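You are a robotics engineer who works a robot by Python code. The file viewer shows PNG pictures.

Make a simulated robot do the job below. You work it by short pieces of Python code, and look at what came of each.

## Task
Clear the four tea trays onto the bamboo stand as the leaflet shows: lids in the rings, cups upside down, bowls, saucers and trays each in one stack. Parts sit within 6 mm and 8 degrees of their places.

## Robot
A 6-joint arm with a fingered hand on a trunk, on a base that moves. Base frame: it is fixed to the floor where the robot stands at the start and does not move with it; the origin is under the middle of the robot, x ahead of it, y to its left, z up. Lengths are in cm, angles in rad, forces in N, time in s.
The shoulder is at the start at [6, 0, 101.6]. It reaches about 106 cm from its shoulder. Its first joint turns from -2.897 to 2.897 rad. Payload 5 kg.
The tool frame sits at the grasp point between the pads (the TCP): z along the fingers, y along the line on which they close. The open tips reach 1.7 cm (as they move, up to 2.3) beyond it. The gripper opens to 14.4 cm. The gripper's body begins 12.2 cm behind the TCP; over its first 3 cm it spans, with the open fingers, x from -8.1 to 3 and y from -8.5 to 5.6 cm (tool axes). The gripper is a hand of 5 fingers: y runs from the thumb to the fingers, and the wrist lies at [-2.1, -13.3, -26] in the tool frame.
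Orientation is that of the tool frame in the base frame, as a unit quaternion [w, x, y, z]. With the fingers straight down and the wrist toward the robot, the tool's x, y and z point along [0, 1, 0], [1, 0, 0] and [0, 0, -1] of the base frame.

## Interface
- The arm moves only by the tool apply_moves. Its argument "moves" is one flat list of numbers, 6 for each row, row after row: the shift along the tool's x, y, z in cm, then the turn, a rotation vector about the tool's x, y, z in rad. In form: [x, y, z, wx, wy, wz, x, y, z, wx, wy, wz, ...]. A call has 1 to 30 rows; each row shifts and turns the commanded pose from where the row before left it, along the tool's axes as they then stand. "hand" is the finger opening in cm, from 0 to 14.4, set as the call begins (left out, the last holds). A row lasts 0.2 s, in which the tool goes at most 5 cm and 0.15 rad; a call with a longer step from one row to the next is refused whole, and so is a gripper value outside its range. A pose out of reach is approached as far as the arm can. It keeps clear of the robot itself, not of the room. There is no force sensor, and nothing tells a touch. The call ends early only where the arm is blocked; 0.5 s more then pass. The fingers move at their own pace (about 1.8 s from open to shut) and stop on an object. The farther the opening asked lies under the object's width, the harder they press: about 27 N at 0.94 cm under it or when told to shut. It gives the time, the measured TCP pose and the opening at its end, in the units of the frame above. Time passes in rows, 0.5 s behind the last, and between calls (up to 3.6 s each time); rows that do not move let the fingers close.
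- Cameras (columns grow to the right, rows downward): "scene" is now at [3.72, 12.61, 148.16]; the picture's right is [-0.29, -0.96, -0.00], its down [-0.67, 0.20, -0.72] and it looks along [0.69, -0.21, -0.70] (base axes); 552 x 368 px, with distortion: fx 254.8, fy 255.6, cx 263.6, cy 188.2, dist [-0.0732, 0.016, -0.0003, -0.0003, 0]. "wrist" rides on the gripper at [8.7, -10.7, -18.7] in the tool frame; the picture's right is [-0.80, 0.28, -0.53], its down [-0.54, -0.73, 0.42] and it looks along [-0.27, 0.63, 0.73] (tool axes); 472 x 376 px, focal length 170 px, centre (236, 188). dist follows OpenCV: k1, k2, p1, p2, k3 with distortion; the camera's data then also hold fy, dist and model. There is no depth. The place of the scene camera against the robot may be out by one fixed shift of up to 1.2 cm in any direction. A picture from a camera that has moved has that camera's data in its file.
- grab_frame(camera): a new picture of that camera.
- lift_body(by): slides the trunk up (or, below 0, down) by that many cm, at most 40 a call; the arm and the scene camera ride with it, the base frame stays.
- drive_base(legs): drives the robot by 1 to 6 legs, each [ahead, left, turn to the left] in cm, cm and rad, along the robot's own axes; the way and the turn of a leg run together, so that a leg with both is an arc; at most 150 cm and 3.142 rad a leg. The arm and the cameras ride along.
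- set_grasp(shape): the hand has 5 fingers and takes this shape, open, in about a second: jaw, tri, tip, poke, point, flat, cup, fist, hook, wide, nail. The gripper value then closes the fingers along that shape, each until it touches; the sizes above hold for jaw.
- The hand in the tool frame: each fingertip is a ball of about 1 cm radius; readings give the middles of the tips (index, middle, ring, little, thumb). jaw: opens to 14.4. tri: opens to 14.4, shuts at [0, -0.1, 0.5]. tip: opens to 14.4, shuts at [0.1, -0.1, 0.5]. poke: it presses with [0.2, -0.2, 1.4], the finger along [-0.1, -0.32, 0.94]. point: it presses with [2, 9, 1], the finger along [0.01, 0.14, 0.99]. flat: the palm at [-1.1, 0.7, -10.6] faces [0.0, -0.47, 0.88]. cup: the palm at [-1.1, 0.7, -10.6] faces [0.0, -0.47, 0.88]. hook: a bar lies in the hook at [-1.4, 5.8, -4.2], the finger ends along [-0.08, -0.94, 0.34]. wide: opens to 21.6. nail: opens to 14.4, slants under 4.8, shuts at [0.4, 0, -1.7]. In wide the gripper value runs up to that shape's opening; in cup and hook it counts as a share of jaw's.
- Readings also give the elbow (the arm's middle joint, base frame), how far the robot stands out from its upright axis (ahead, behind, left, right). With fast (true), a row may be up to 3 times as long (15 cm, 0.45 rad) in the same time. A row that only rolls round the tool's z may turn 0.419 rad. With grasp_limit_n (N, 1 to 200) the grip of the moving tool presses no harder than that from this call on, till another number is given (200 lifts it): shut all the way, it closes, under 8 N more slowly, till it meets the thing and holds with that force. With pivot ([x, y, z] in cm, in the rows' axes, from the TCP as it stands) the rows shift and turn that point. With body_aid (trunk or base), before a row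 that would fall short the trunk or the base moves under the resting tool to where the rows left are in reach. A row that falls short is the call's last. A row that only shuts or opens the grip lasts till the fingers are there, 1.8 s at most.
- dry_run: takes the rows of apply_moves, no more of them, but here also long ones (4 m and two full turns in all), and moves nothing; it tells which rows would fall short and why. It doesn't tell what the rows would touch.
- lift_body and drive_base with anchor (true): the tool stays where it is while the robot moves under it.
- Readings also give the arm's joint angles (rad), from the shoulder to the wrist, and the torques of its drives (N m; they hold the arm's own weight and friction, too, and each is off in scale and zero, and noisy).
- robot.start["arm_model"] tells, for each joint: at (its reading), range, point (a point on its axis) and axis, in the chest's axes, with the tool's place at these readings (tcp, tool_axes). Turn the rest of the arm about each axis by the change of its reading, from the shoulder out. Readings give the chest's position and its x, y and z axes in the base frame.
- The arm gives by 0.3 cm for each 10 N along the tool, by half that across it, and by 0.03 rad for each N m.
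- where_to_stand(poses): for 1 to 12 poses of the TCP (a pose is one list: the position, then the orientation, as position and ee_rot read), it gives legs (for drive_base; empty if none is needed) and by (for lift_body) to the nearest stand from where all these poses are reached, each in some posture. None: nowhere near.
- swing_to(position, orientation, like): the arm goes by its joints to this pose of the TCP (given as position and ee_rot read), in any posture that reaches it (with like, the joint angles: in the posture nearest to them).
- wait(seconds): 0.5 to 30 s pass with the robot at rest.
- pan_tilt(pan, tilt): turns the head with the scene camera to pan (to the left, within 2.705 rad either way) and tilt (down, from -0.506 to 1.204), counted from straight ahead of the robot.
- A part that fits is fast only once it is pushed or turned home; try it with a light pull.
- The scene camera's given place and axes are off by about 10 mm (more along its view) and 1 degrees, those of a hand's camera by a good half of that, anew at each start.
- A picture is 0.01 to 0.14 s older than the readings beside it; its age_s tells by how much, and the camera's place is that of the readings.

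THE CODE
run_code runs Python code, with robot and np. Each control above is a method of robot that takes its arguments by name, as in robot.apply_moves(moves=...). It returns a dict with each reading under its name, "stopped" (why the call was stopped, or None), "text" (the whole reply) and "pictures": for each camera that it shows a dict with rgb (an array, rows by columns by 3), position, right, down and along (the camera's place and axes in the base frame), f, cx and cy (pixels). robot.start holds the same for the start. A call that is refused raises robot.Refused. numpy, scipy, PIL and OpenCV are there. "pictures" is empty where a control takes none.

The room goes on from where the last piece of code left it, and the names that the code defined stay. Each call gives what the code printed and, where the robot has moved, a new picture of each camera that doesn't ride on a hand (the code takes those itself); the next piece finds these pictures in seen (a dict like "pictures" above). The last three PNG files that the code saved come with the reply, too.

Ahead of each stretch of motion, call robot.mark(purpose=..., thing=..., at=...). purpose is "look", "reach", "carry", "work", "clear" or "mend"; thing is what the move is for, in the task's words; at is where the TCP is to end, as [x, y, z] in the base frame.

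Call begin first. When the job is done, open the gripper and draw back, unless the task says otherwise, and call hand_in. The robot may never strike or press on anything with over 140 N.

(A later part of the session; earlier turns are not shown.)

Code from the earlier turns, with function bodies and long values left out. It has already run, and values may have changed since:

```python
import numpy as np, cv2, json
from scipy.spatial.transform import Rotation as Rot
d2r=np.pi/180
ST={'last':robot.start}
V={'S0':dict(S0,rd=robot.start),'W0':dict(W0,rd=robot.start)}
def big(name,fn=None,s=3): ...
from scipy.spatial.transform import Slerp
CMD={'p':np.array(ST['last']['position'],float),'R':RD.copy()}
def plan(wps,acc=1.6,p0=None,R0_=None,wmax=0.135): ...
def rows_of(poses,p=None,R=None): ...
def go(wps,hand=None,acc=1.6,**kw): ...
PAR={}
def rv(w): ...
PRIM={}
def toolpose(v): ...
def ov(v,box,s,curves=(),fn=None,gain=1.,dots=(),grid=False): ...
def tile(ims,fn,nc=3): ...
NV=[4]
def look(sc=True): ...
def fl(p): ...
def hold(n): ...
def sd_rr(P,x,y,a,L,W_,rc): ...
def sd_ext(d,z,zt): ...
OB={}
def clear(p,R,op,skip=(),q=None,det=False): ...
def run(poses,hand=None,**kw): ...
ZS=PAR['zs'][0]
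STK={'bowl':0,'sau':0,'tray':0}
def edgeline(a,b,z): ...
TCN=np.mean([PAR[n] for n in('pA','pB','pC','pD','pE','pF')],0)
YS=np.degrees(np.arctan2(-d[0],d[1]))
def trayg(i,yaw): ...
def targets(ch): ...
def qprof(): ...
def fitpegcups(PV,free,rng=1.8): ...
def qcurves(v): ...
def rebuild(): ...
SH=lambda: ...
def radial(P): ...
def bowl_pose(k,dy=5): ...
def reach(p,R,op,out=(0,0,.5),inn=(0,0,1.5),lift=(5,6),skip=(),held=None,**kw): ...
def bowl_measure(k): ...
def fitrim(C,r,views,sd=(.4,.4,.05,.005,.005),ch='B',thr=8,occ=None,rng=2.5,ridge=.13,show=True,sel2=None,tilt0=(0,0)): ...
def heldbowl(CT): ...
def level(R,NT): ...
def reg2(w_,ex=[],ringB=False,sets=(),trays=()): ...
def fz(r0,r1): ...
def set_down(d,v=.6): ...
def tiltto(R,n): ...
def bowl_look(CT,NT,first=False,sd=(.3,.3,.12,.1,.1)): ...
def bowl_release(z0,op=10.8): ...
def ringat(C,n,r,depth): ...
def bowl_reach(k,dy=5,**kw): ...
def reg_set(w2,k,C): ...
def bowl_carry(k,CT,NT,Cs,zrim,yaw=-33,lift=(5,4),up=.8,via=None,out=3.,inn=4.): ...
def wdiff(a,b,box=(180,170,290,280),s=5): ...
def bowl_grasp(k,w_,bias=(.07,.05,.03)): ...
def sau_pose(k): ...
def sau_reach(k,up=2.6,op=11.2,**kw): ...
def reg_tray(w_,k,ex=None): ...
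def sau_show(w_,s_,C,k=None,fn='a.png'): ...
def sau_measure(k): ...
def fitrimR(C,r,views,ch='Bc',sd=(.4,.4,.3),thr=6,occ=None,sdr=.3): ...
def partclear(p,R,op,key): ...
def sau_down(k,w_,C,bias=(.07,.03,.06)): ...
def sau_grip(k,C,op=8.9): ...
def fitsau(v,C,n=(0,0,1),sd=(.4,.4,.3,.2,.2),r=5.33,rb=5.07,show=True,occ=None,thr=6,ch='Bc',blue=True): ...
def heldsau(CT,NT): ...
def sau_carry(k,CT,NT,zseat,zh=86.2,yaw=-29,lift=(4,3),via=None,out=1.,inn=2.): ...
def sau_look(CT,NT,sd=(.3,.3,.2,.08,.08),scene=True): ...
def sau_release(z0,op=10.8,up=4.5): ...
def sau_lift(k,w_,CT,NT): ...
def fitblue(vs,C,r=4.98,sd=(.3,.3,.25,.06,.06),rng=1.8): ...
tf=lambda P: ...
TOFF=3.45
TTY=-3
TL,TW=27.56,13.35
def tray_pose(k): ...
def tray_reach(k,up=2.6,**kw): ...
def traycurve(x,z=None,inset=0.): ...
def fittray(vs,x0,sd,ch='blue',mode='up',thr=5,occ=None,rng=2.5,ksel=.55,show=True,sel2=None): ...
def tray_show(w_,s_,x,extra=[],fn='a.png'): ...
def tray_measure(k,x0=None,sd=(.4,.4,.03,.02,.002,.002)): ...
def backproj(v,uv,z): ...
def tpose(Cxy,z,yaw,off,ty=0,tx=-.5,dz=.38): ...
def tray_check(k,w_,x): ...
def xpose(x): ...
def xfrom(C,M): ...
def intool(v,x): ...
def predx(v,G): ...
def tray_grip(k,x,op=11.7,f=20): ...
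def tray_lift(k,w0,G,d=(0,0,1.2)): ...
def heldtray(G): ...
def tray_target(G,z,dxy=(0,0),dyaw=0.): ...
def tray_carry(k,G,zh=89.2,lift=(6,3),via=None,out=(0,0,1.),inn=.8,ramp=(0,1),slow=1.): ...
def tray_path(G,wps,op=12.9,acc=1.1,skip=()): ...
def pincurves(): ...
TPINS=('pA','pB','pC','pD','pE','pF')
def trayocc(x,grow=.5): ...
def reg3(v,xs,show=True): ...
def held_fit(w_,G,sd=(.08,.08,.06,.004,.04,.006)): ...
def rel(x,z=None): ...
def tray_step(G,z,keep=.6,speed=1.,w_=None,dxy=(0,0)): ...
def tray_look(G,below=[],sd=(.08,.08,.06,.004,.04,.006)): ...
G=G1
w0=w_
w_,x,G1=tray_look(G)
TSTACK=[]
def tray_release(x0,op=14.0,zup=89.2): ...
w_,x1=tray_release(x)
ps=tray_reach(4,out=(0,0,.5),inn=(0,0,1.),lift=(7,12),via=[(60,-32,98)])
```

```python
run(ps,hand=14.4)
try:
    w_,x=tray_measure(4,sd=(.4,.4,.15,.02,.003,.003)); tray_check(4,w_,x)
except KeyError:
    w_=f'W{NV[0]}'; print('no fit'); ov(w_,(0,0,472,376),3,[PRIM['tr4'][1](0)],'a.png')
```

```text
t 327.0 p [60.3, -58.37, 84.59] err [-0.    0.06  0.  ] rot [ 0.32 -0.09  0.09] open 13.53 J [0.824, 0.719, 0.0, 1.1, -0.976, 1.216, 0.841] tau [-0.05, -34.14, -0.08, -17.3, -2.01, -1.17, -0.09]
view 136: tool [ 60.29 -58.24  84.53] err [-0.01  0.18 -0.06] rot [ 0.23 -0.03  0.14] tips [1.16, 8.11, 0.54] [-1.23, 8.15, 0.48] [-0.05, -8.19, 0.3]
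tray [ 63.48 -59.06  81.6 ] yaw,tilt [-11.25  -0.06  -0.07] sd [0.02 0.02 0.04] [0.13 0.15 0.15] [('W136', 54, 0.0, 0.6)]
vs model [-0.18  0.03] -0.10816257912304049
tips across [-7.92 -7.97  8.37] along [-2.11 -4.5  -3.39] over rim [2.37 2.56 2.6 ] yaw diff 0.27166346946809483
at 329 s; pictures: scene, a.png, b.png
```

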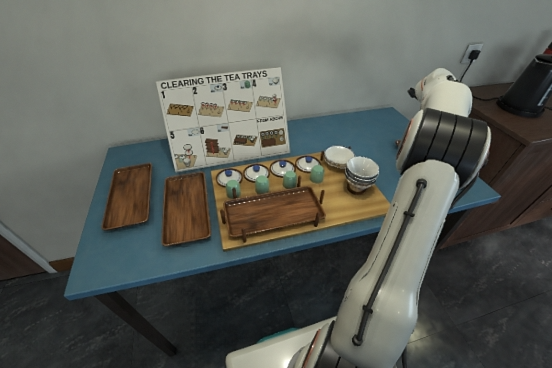

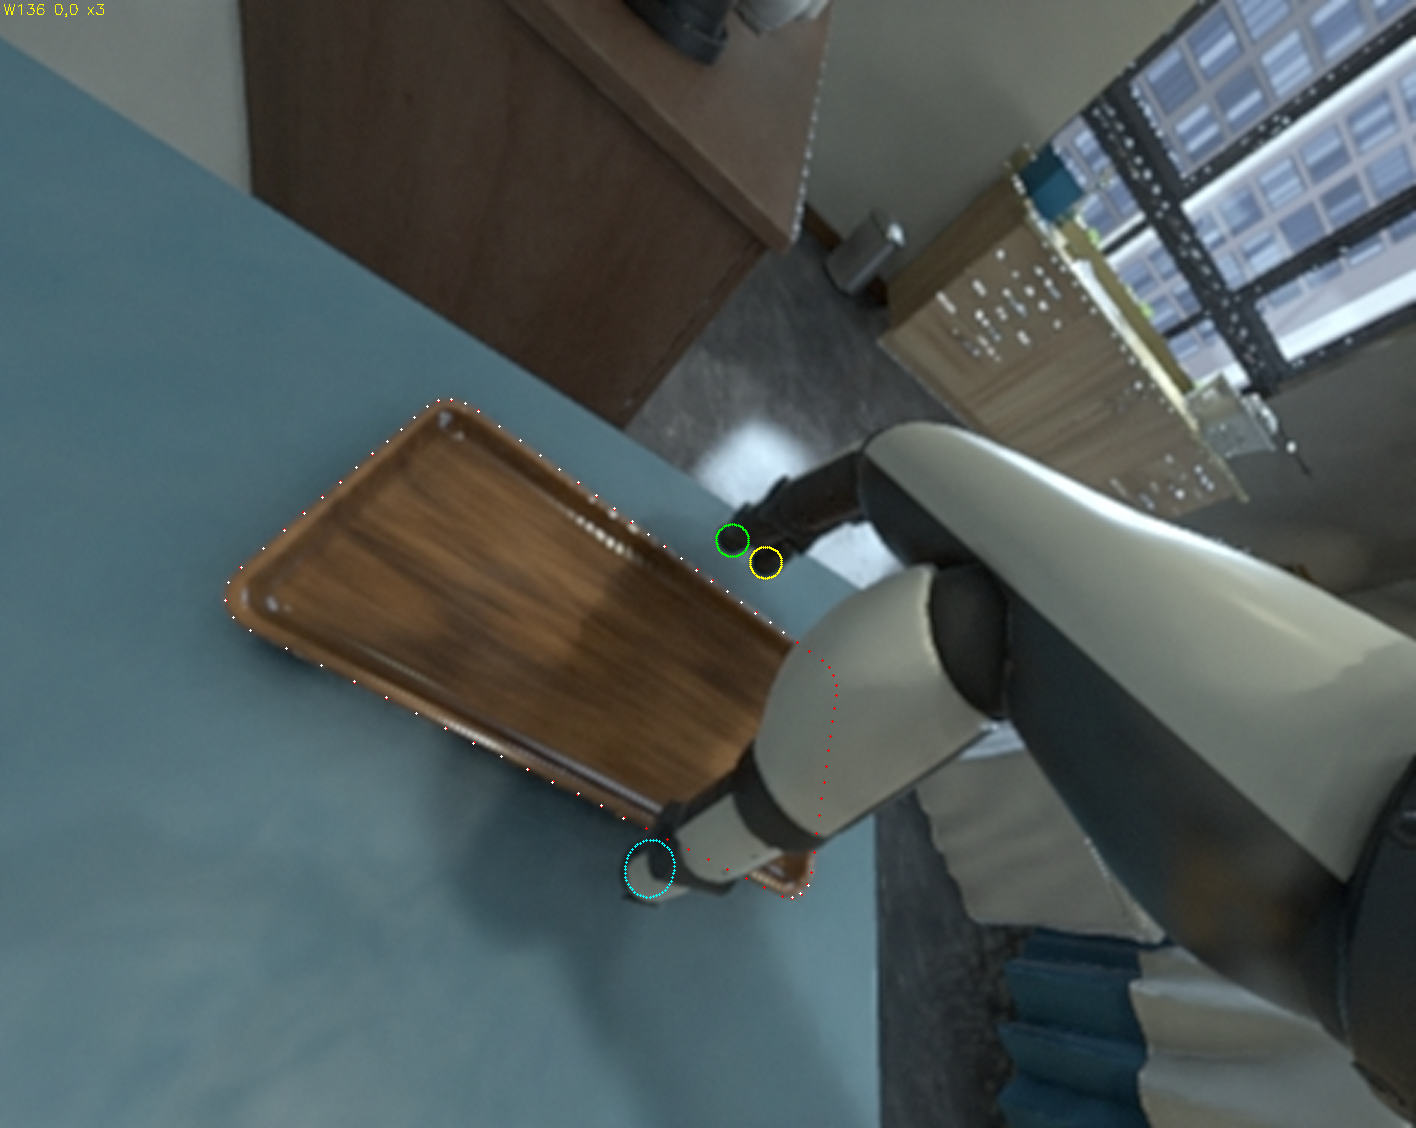

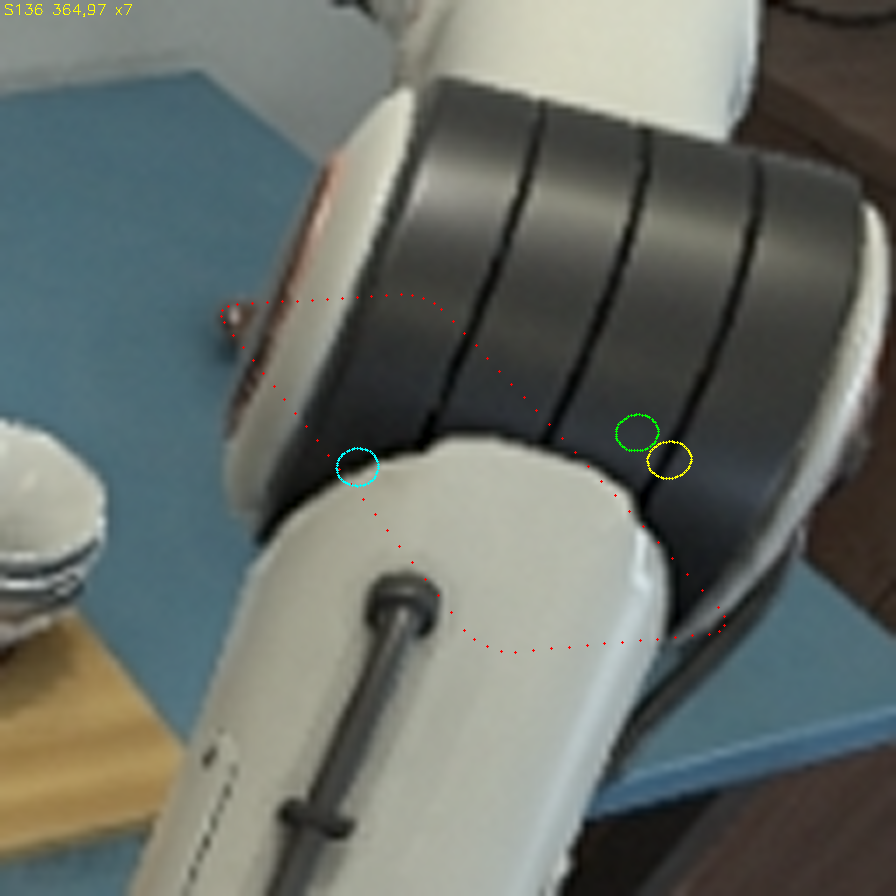

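```python
def tray_down(k,w_,x,keep=.5,dz=0.,dy=0.):
    p_,R_=toolpose(w_); p,R=tpose(x[:2],x[2]+dz,x[3]/d2r+(90 if k<4 else -90),TOFF,TTY); p=p+R[:,1]*dy
    e=(p_-CMD['p'])*keep; eR=Rot.from_matrix(R_@CMD['R'].T).as_rotvec()*keep; pc=p-e; Rc=rv(-eR)@R; d=pc-CMD['p']
    go([(CMD['p']+d*[1,1,.4],Rc,.8,1.2),(pc,None,0,.8)])
    w_,x=tray_measure(k,x0=x,sd=(.4,.4,.15,.02,.003,.003)); tray_check(k,w_,x); return w_,x
w_,x=tray_down(4,w_,x)
```

```text
t 332.5 p [60.32, -58.32, 82.05] err [0.19 0.12 0.05] rot [ 0.43 -0.1   0.39] open 13.53 J [0.826, 0.735, 0.0, 1.136, -0.977, 1.166, 0.894] tau [0.51, -34.8, 0.07, -17.43, -2.03, -1.28, -0.01]
view 137: tool [ 60.17 -58.3   81.99] err [ 0.04  0.13 -0.02] rot [0.37 0.   0.3 ] tips [1.16, 8.11, 0.54] [-1.23, 8.15, 0.48] [-0.05, -8.19, 0.3]
tray [ 63.43 -59.07  81.6 ] yaw,tilt [-11.14  -0.04  -0.13] sd [0.02 0.02 0.03] [0.11 0.13 0.15] [('W137', 55, 0.1, 0.8)]
vs model [-0.22  0.02] -0.005708484610950406
tips across [-7.98 -8.03  8.31] along [-2.2  -4.58 -3.44] over rim [-0.18  0.01  0.06] yaw diff 0.15831314749561898
at 334 s; pictures: scene, a.png, b.png
```

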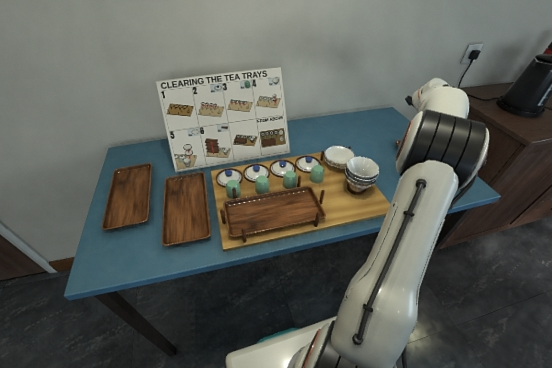

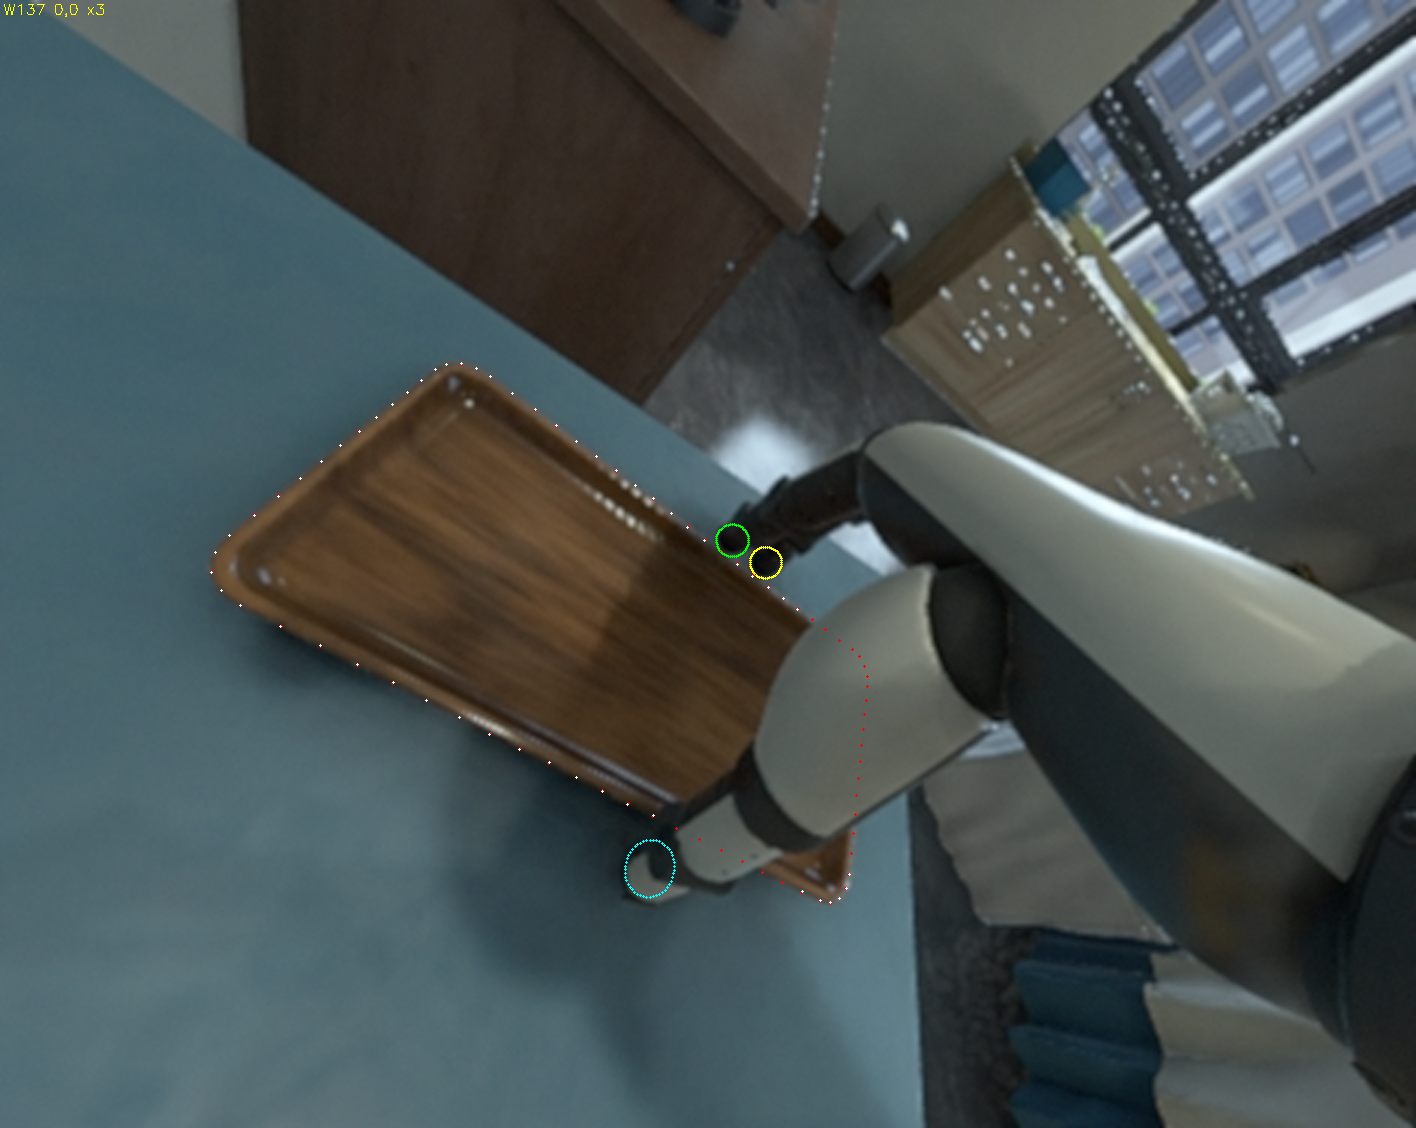

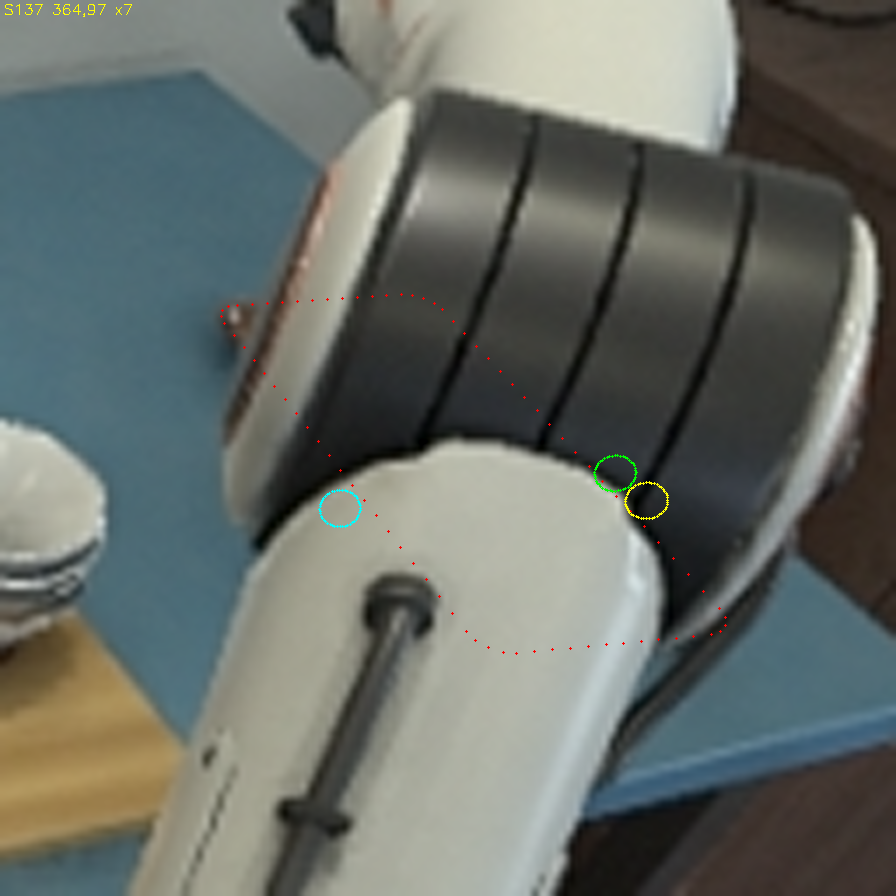

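```python
w2,s2=look(); print(V[w2]['rd']['time'],V[w2]['rd']['opening'])
bx=(200,135,400,255)
a=wdiff('S136',s2,bx,4.5); tile([a[1],a[2]]+wdiff('S135',s2,bx,4.5)[2:]+wdiff('S126',s2,bx,4.5)[2:],'a.png',2)
tile(wdiff(w_,w2,(60,110,300,330),2.5),'c.png')
```

```text
view 138: tool [ 60.17 -58.3   81.99] err [ 0.04  0.13 -0.02] rot [0.38 0.   0.3 ] tips [1.16, 8.11, 0.54] [-1.23, 8.15, 0.48] [-0.05, -8.19, 0.3]
332.5 13.53
at 337 s; pictures: a.png, c.png
```

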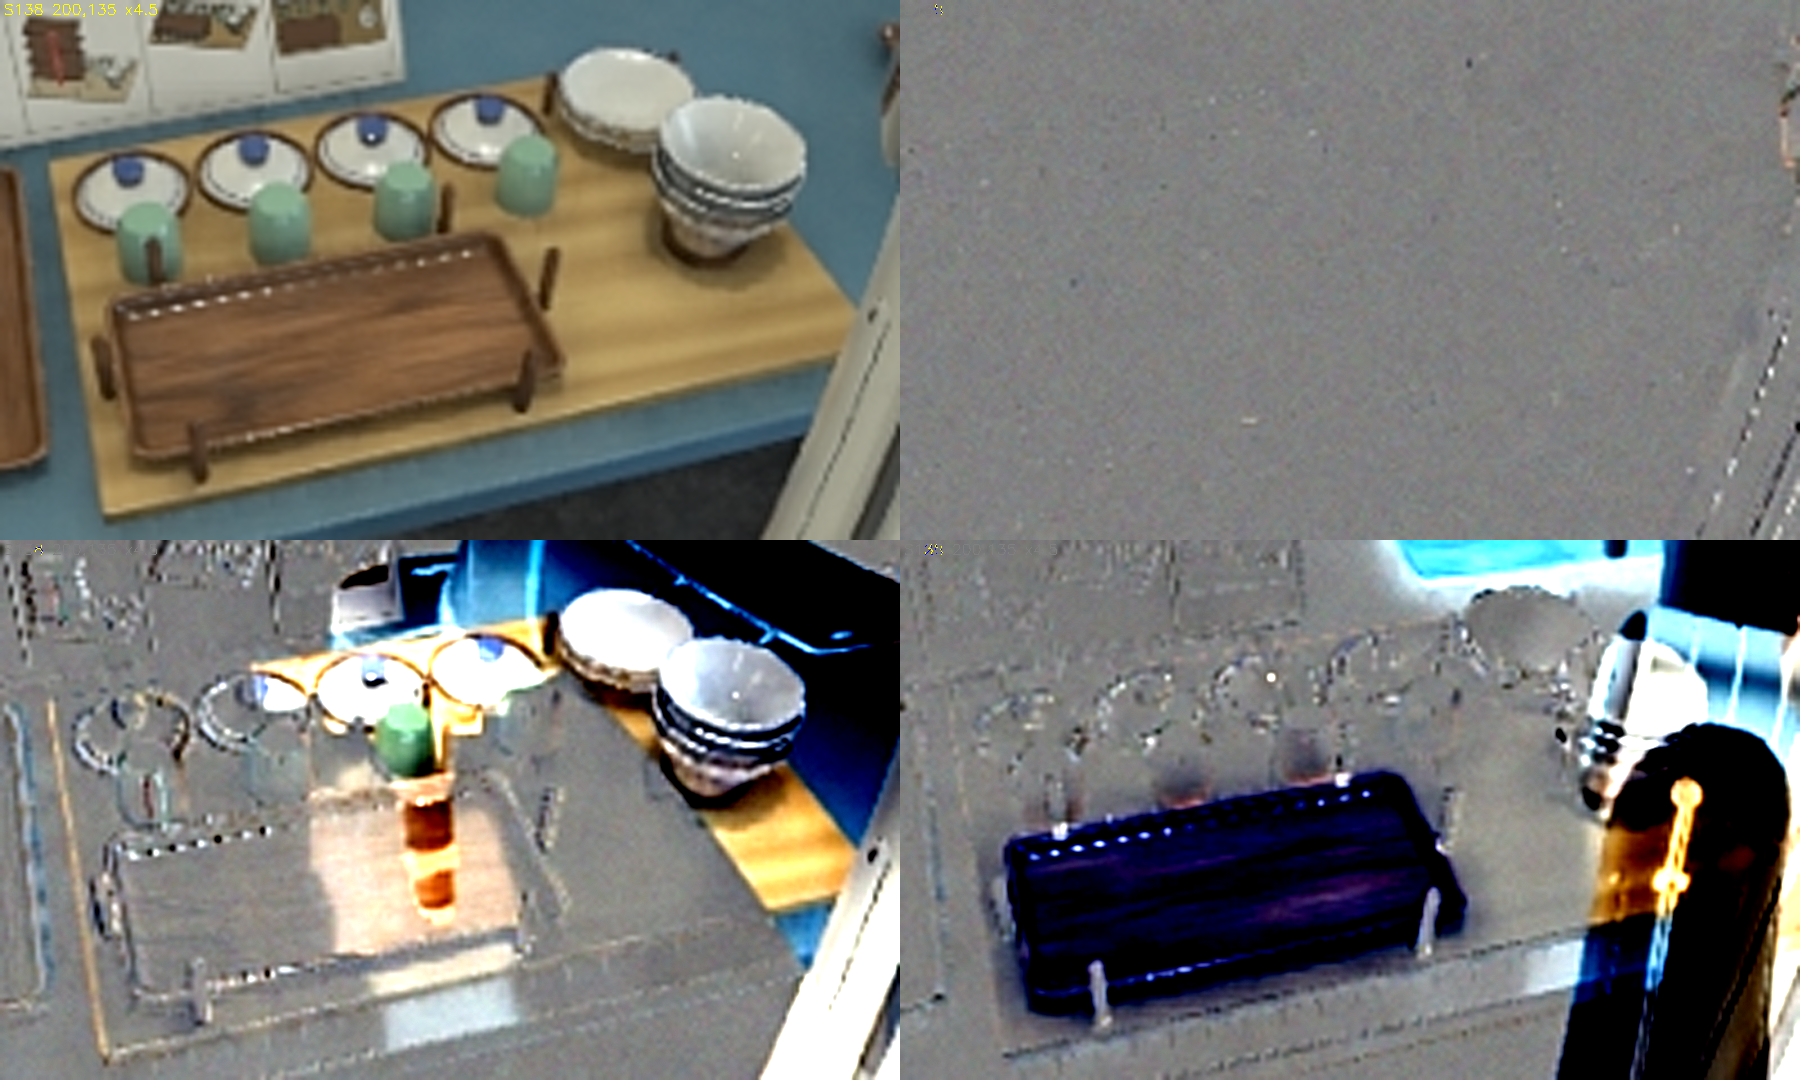

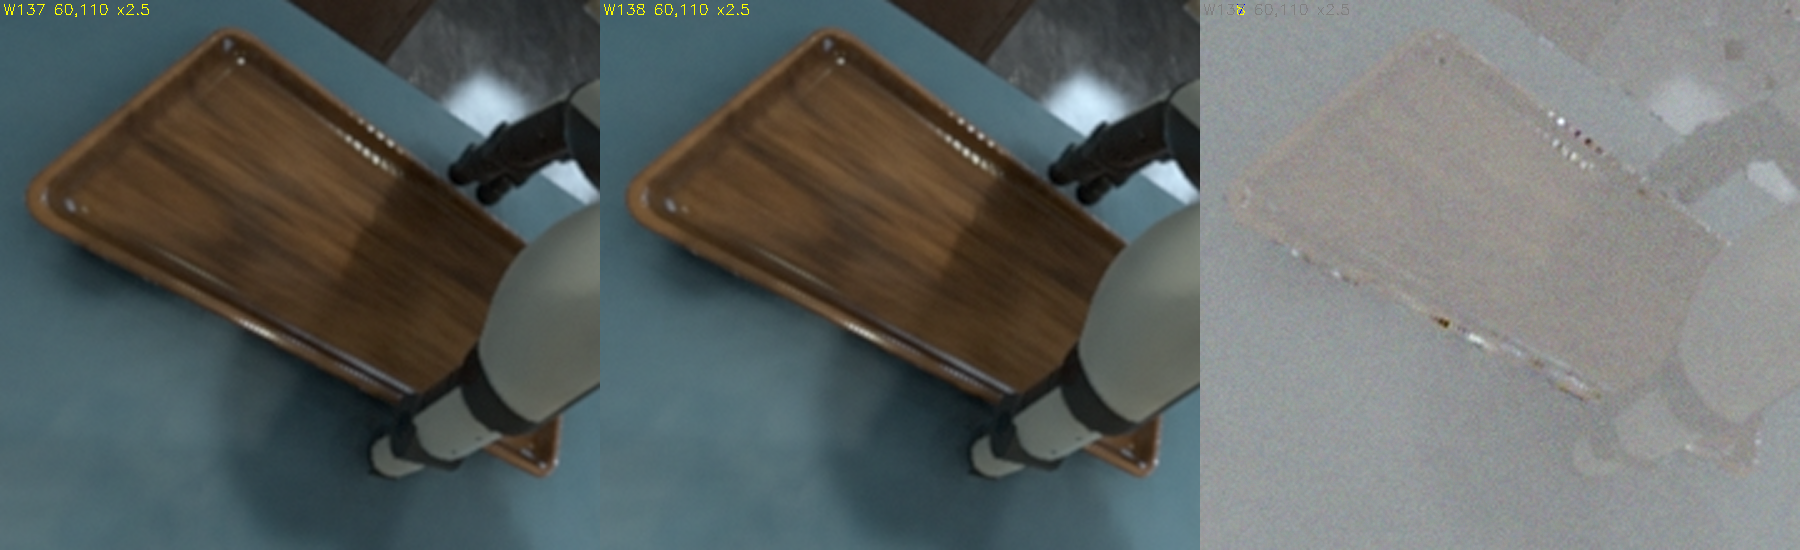

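```python
w_,x,G0=tray_grip(4,x)
assert 12.2<ST['last']['opening']<13.6
w_,x,G=tray_lift(4,w_,G0,d=(0,0,1.3))
```

```text
t 339.9 p [60.21, -58.4, 82.08] err [0.08 0.04 0.08] rot [ 0.43 -0.1   0.39] open 13.12 J [0.826, 0.735, 0.0, 1.136, -0.976, 1.164, 0.892] tau [0.67, -32.97, -0.01, -15.99, -1.89, -1.14, -0.04]
view 139: tool [ 60.18 -58.21  81.99] err [ 0.06  0.22 -0.02] rot [ 0.37 -0.1   0.21] tips [1.1, 7.54, 0.62] [-1.2, 7.53, 0.59] [-0.02, -7.35, 0.54]
tray [ 63.4  -59.09  81.55] yaw,tilt [-10.75   0.1   -0.39] sd [0.03 0.02 0.03] [0.14 0.26 0.35] [('W139', 51, 0.1, 0.6)]
in tool [3.34 0.25 0.26] normal [-0.06  0.01 -1.  ] long axis [ 1.   -0.01 -0.06]
tips across [-7.28 -7.26  7.62] along [-2.3  -4.59 -3.33] over rim [-0.21 -0.06 -0.13] yaw diff -0.32897554525077055
t 340.8 p [60.09, -58.35, 83.35] err [-0.04  0.09  0.05] rot [ 0.43 -0.1   0.27] open 13.12 J [0.827, 0.73, 0.0, 1.119, -0.976, 1.19, 0.866] tau [0.33, -35.16, -0.08, -18.58, -2.07, -1.26, -0.06]
view 140: tool [ 60.16 -58.35  83.12] err [ 0.03  0.08 -0.18] rot [ 0.34 -0.    0.31] tips [1.3, 7.48, 0.59] [-1.2, 7.53, 0.59] [-0.02, -7.35, 0.54]
tray [ 63.35 -59.23  82.52] yaw,tilt [-10.59   0.84   1.82] sd [0.05 0.03 0.04] [0.17 0.33 0.49] [('W140', 50, 0.0, 0.5)]
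in tool [3.33 0.25 0.43] normal [-0.02  0.01 -1.  ] long axis [ 1.   -0.01 -0.02]
tips across [-7.21 -7.24  7.63] along [-2.08 -4.58 -3.3 ] over rim [-0.02  0.12  0.03] yaw diff -0.3883509095970794
at 341 s; pictures: scene, a.png, b.png, c.png
```

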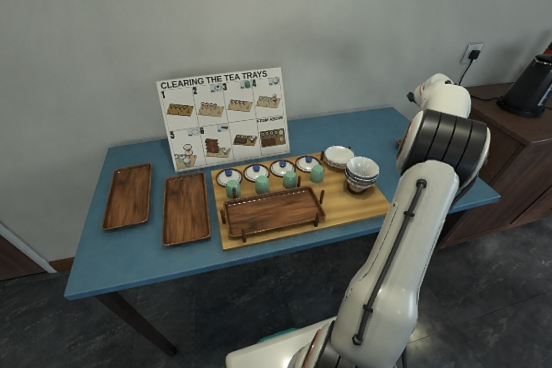

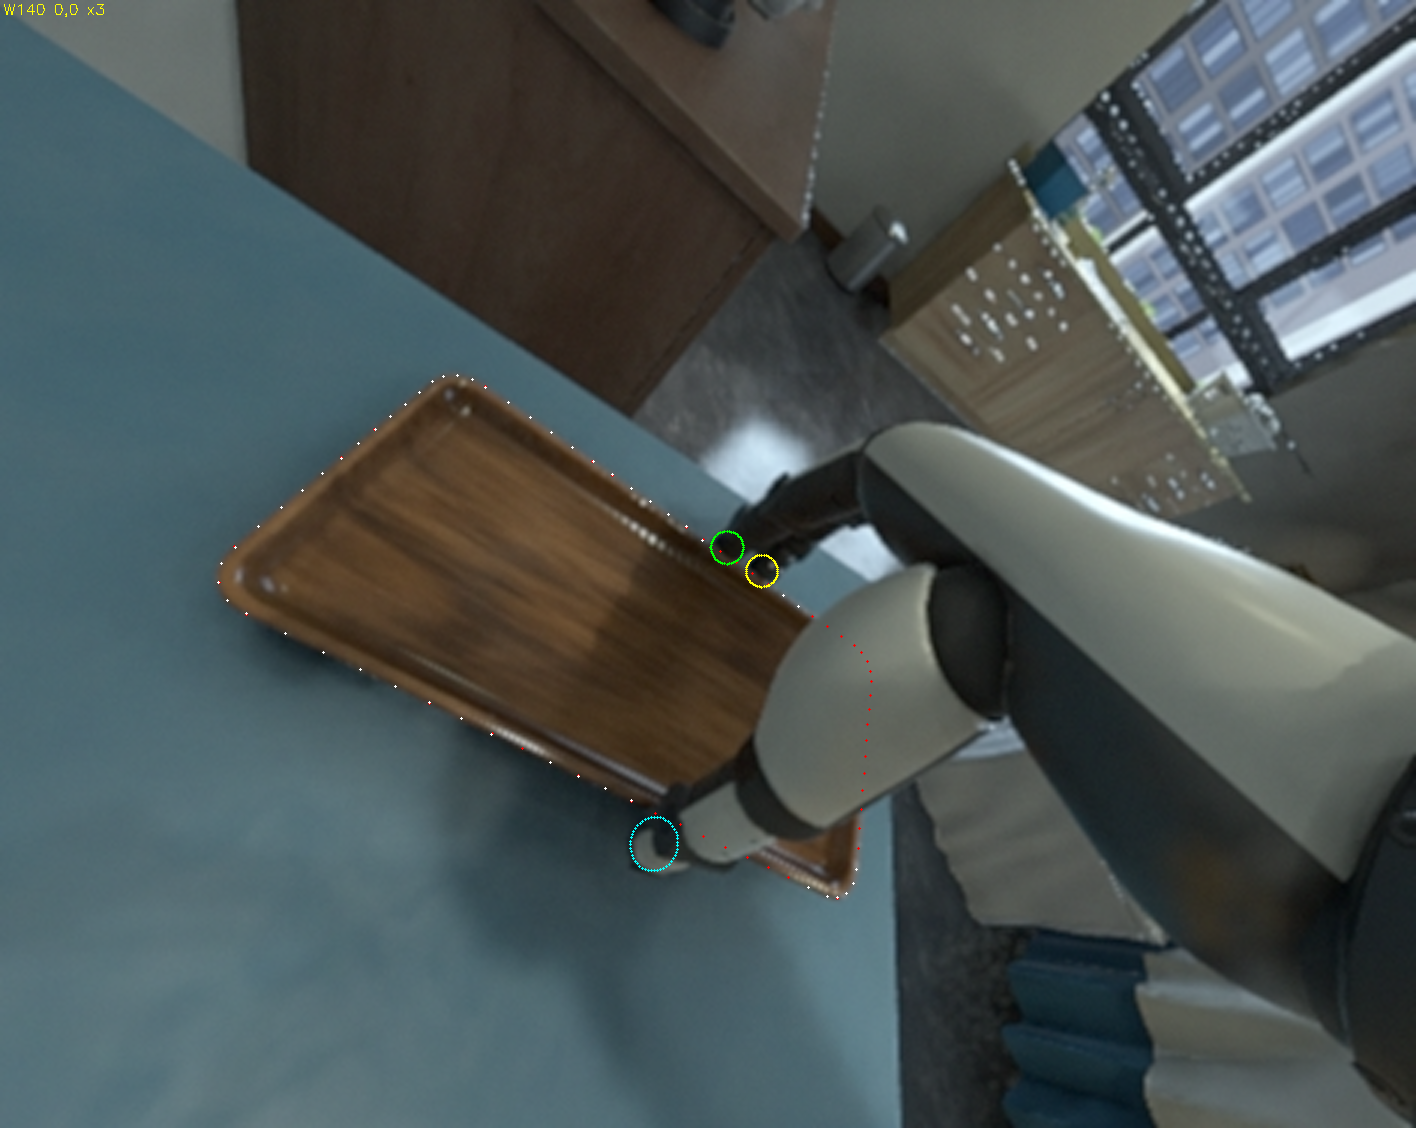

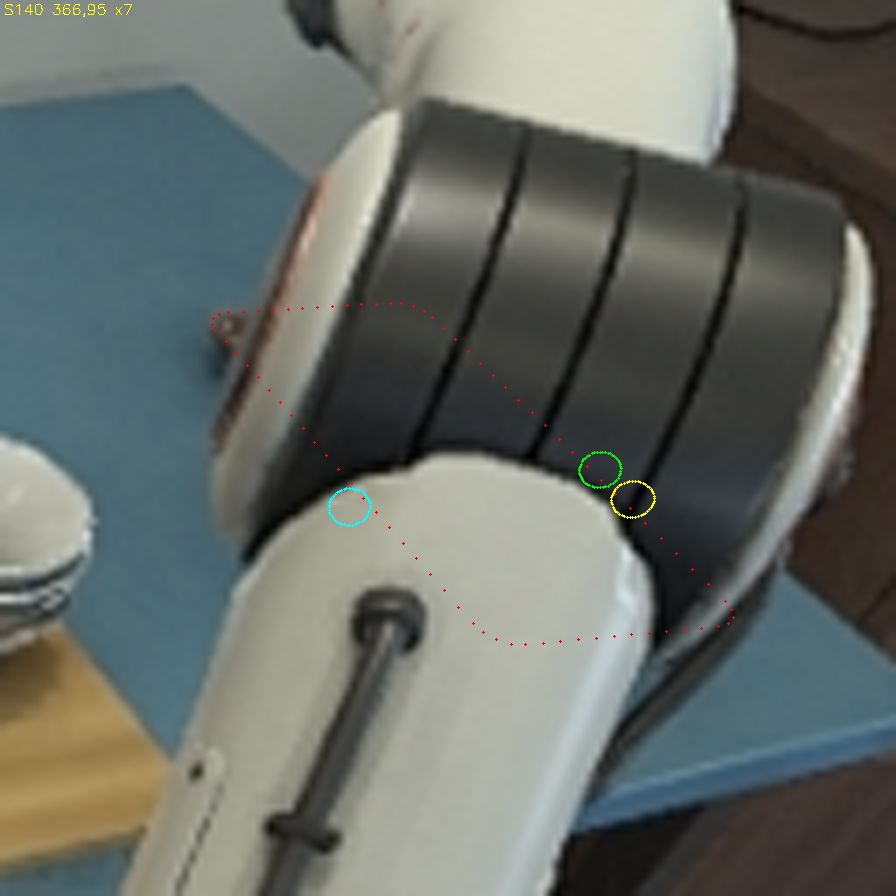

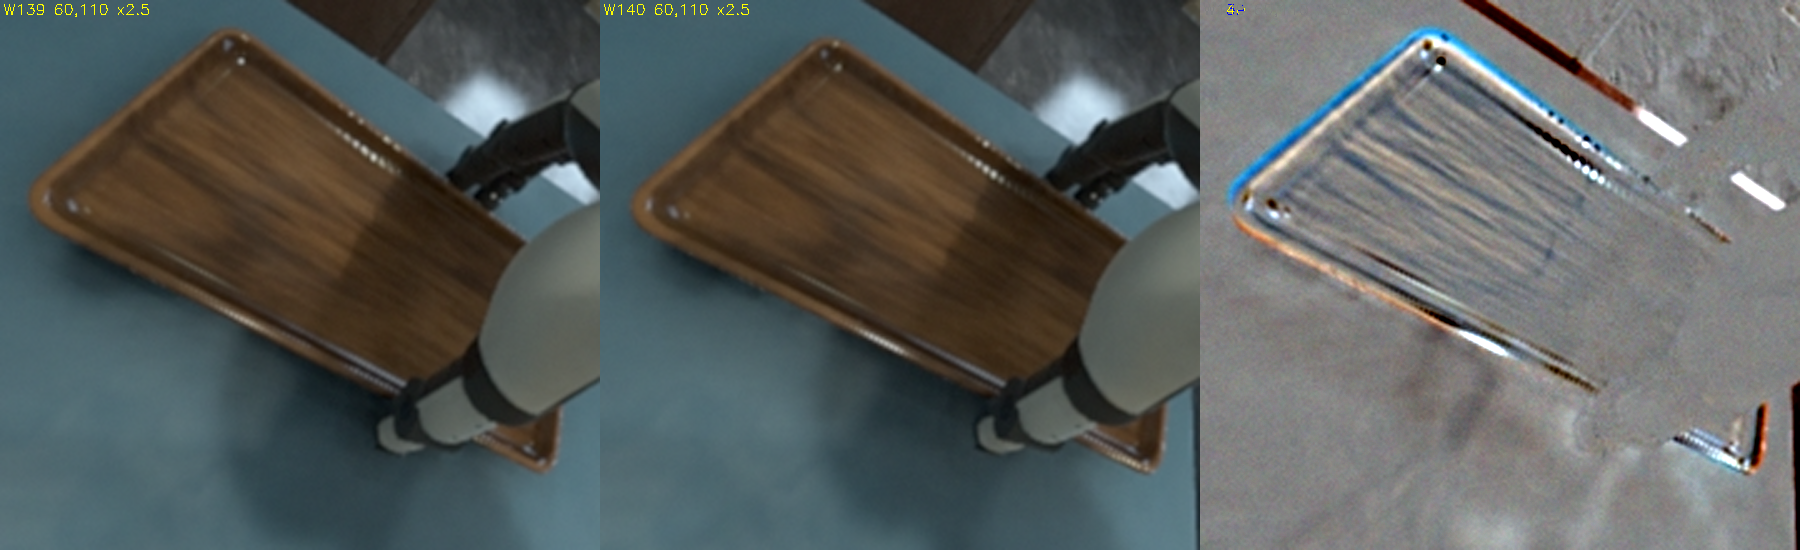

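```python
w0=w_; w_,s_=look(); x=fittray([w_],predx(w_,G),(.4,.4,.3,.03,.08,.08)); G=intool(w_,x)
OB.pop('tray4',None)
p,R=tray_target(G,83.9); ph=p+[0,0,5.3]-[.05,.05,.03]; print('end',p,clear(p,R,12.9,det=True),clear(p,R,14.,det=True))
R1=level(CMD['R'],G[1][:,2]); sl=Slerp([0,1],Rot.from_matrix([R1,R])); Rs=lambda t:sl([t])[0].as_matrix()
ps=tray_path(G,[(CMD['p']+[0,2,7.5],Rs(.03),5,3.),([60,-44,95],Rs(.25),7,4.2),([58.5,-10,94.6],Rs(.92),6,4.2),(ph+[0,0,2.4],R,2,3.5),(ph,R,0,1.5)])
```

```text
view 141: tool [ 60.16 -58.35  83.12] err [ 0.03  0.08 -0.18] rot [ 0.34 -0.    0.31] tips [1.3, 7.48, 0.59] [-1.2, 7.53, 0.59] [-0.02, -7.35, 0.54]
tray [ 63.35 -59.23  82.52] yaw,tilt [-10.63   0.81   1.88] sd [0.05 0.03 0.04] [0.17 0.33 0.49] [('W141', 51, -0.1, 0.8)]
in tool [3.33 0.25 0.43] normal [-0.02  0.01 -1.  ] long axis [ 1.   -0.01 -0.02]
end [58.04 -1.89 84.39] [(0.07, 'stackT', 'indextip'), (0.98, 'pcup2', 'indextip'), (1.1, 'pcup3', 'middletip')] [(0.41, 'stackT', 'indextip'), (0.69, 'pcup2', 'indextip'), (0.82, 'pcup3', 'middletip')]
 rows 25 ik 0.0 dq [0.08 0.1  0.12 0.08 0.07 0.14] J4max 2.37 J6 0.64 1.21 J7 -0.62 0.87 
    clear [(2.05, 'table', 'thumbtip', 0), (3.08, 'stackB', 'thumbtip', 11), (3.41, 'pcup3', 'middletip', 24), (4.94, 'pD', 'middletip', 21)] held 
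   held [((0.9, 0), 'table'), ((1.5, 24), 'pA'), ((1.5, 24), 'pE'), ((1.5, 24), 'pF'), ((1.6, 24), 'pB'), ((1.6, 24), 'pC'), ((1.6, 24), 'pD')]
   [[60.1, -58.2, 84.1], [60.1, -57.7, 85.9], [60.1, -56.8, 88.6], [60.1, -55.0, 90.7], [60.1, -53.0, 91.9], [60.1, -49.7, 93.1], [60.0, -45.9, 94.1], [59.9, -42.1, 94.7], [59.8, -40.1, 94.8], [59.7, -37.6, 94.9], [59.6, -34.6, 94.9], [59.5, -31.7, 94.9], [59.3, -28.7, 94.8], [59.2, -25.7, 94.8], [59.1, -22.7, 94.7], [58.9, -19.7, 94.7], [58.8, -16.7, 94.7], [58.7, -14.1, 94.6], [58.6, -12.2, 94.5], [58.4, -9.4, 94.1], [58.3, -6.1, 93.4], [58.1, -3.5, 92.6], [58.0, -2.2, 91.7], [58.0, -1.9, 90.3], [58.0, -1.9, 89.7]]
   every row is in reach
at 341 s; pictures: scene
```

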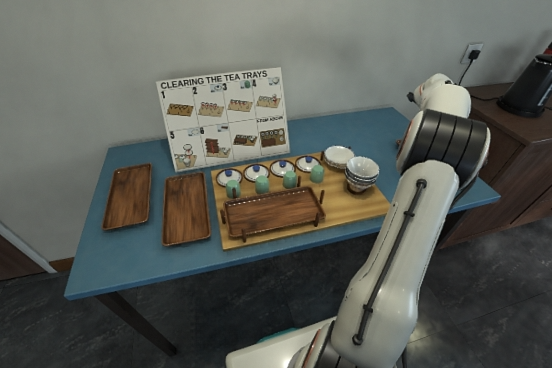

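```python
robot.mark(purpose='carry',thing='tray 4 onto the tray stack',at=fl(p))
w0=w_; run(ps); w_,x,G1=tray_look(G,below=[TSTACK[-1][1]]); tile(wdiff(w0,w_,(60,110,300,330),2.5),'c.png')
```

```text
t 346.2 p [58.08, -1.97, 89.83] err [ 0.09 -0.03  0.17] rot [-0.05  0.19 -0.05] open 11.6 J [0.25, -0.422, 0.0, 2.363, 0.017, 0.646, -0.48] tau [0.67, -8.89, -0.06, -17.96, 0.57, -1.72, -0.11]
view 142: tool [58.02 -1.98 89.64] err [ 0.03 -0.04 -0.01] rot [-0.05  0.11 -0.05] tips [1.25, 6.88, 0.48] [-1.17, 6.88, 0.48] [0.0, -7.01, 0.36]
tool [58.03 -1.97 89.69] [ 0.03 -0.03  0.03]
Traceback (most recent call last):
  File "code189", line 3, in <module>
    w0=w_; run(ps); w_,x,G1=tray_look(G,below=[TSTACK[-1][1]]); tile(wdiff(w0,w_,(60,110,300,330),2.5),'c.png')
                            ~~~~~~~~~^^^^^^^^^^^^^^^^^^^^^^^^^
  File "code179", line 11, in tray_look
    x,G1=held_fit(w_,G,sd); rel(x); tray_show(w_,s_,x,[pincurves()]); return w_,x,G1
         ~~~~~~~~^^^^^^^^^
  File "code178", line 24, in held_fit
    xp=predx(w_,G); x=fittray([w_],xp,sd,ch='GR',thr=6,ksel=.9,rng=3.); return x,intool(w_,x)
                      ~~~~~~~^^^^^^^^^^^^^^^^^^^^^^^^^^^^^^^^^^^^^^^^^
  File "code166", line 19, in fittray
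    if show: print('tray',x[:3],'yaw,tilt',x[3:]/d2r,'sd',SD['Z'][:3],SD['Z'][3:]/d2r,[(k[0],len(OBS[k]['idx']),round(float(np.mean(resid(k))),1),round(float(np.sqrt(np.mean(resid(k)**2))),1)) for k in keys])
                                                          ~~^^^^^
KeyError: 'Z'
at 346 s; pictures: scene
```

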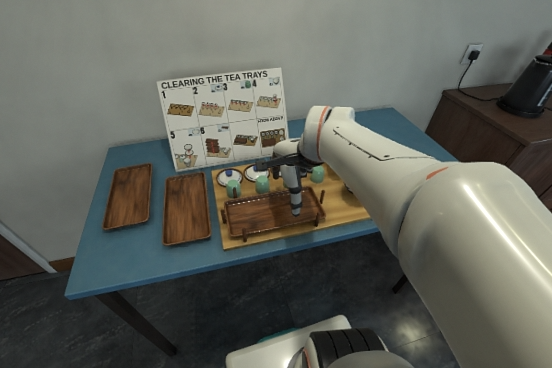

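```python
w_,s_=look(); big(w_,'a.png',3); big(s_,'b.png',2.5 if False else 3)
```

```text
view 143: tool [58.02 -1.98 89.64] err [ 0.03 -0.04 -0.01] rot [-0.05  0.11 -0.05] tips [1.25, 6.88, 0.48] [-1.17, 6.88, 0.48] [0.0, -7.01, 0.36]
at 346 s; pictures: a.png, b.png
```

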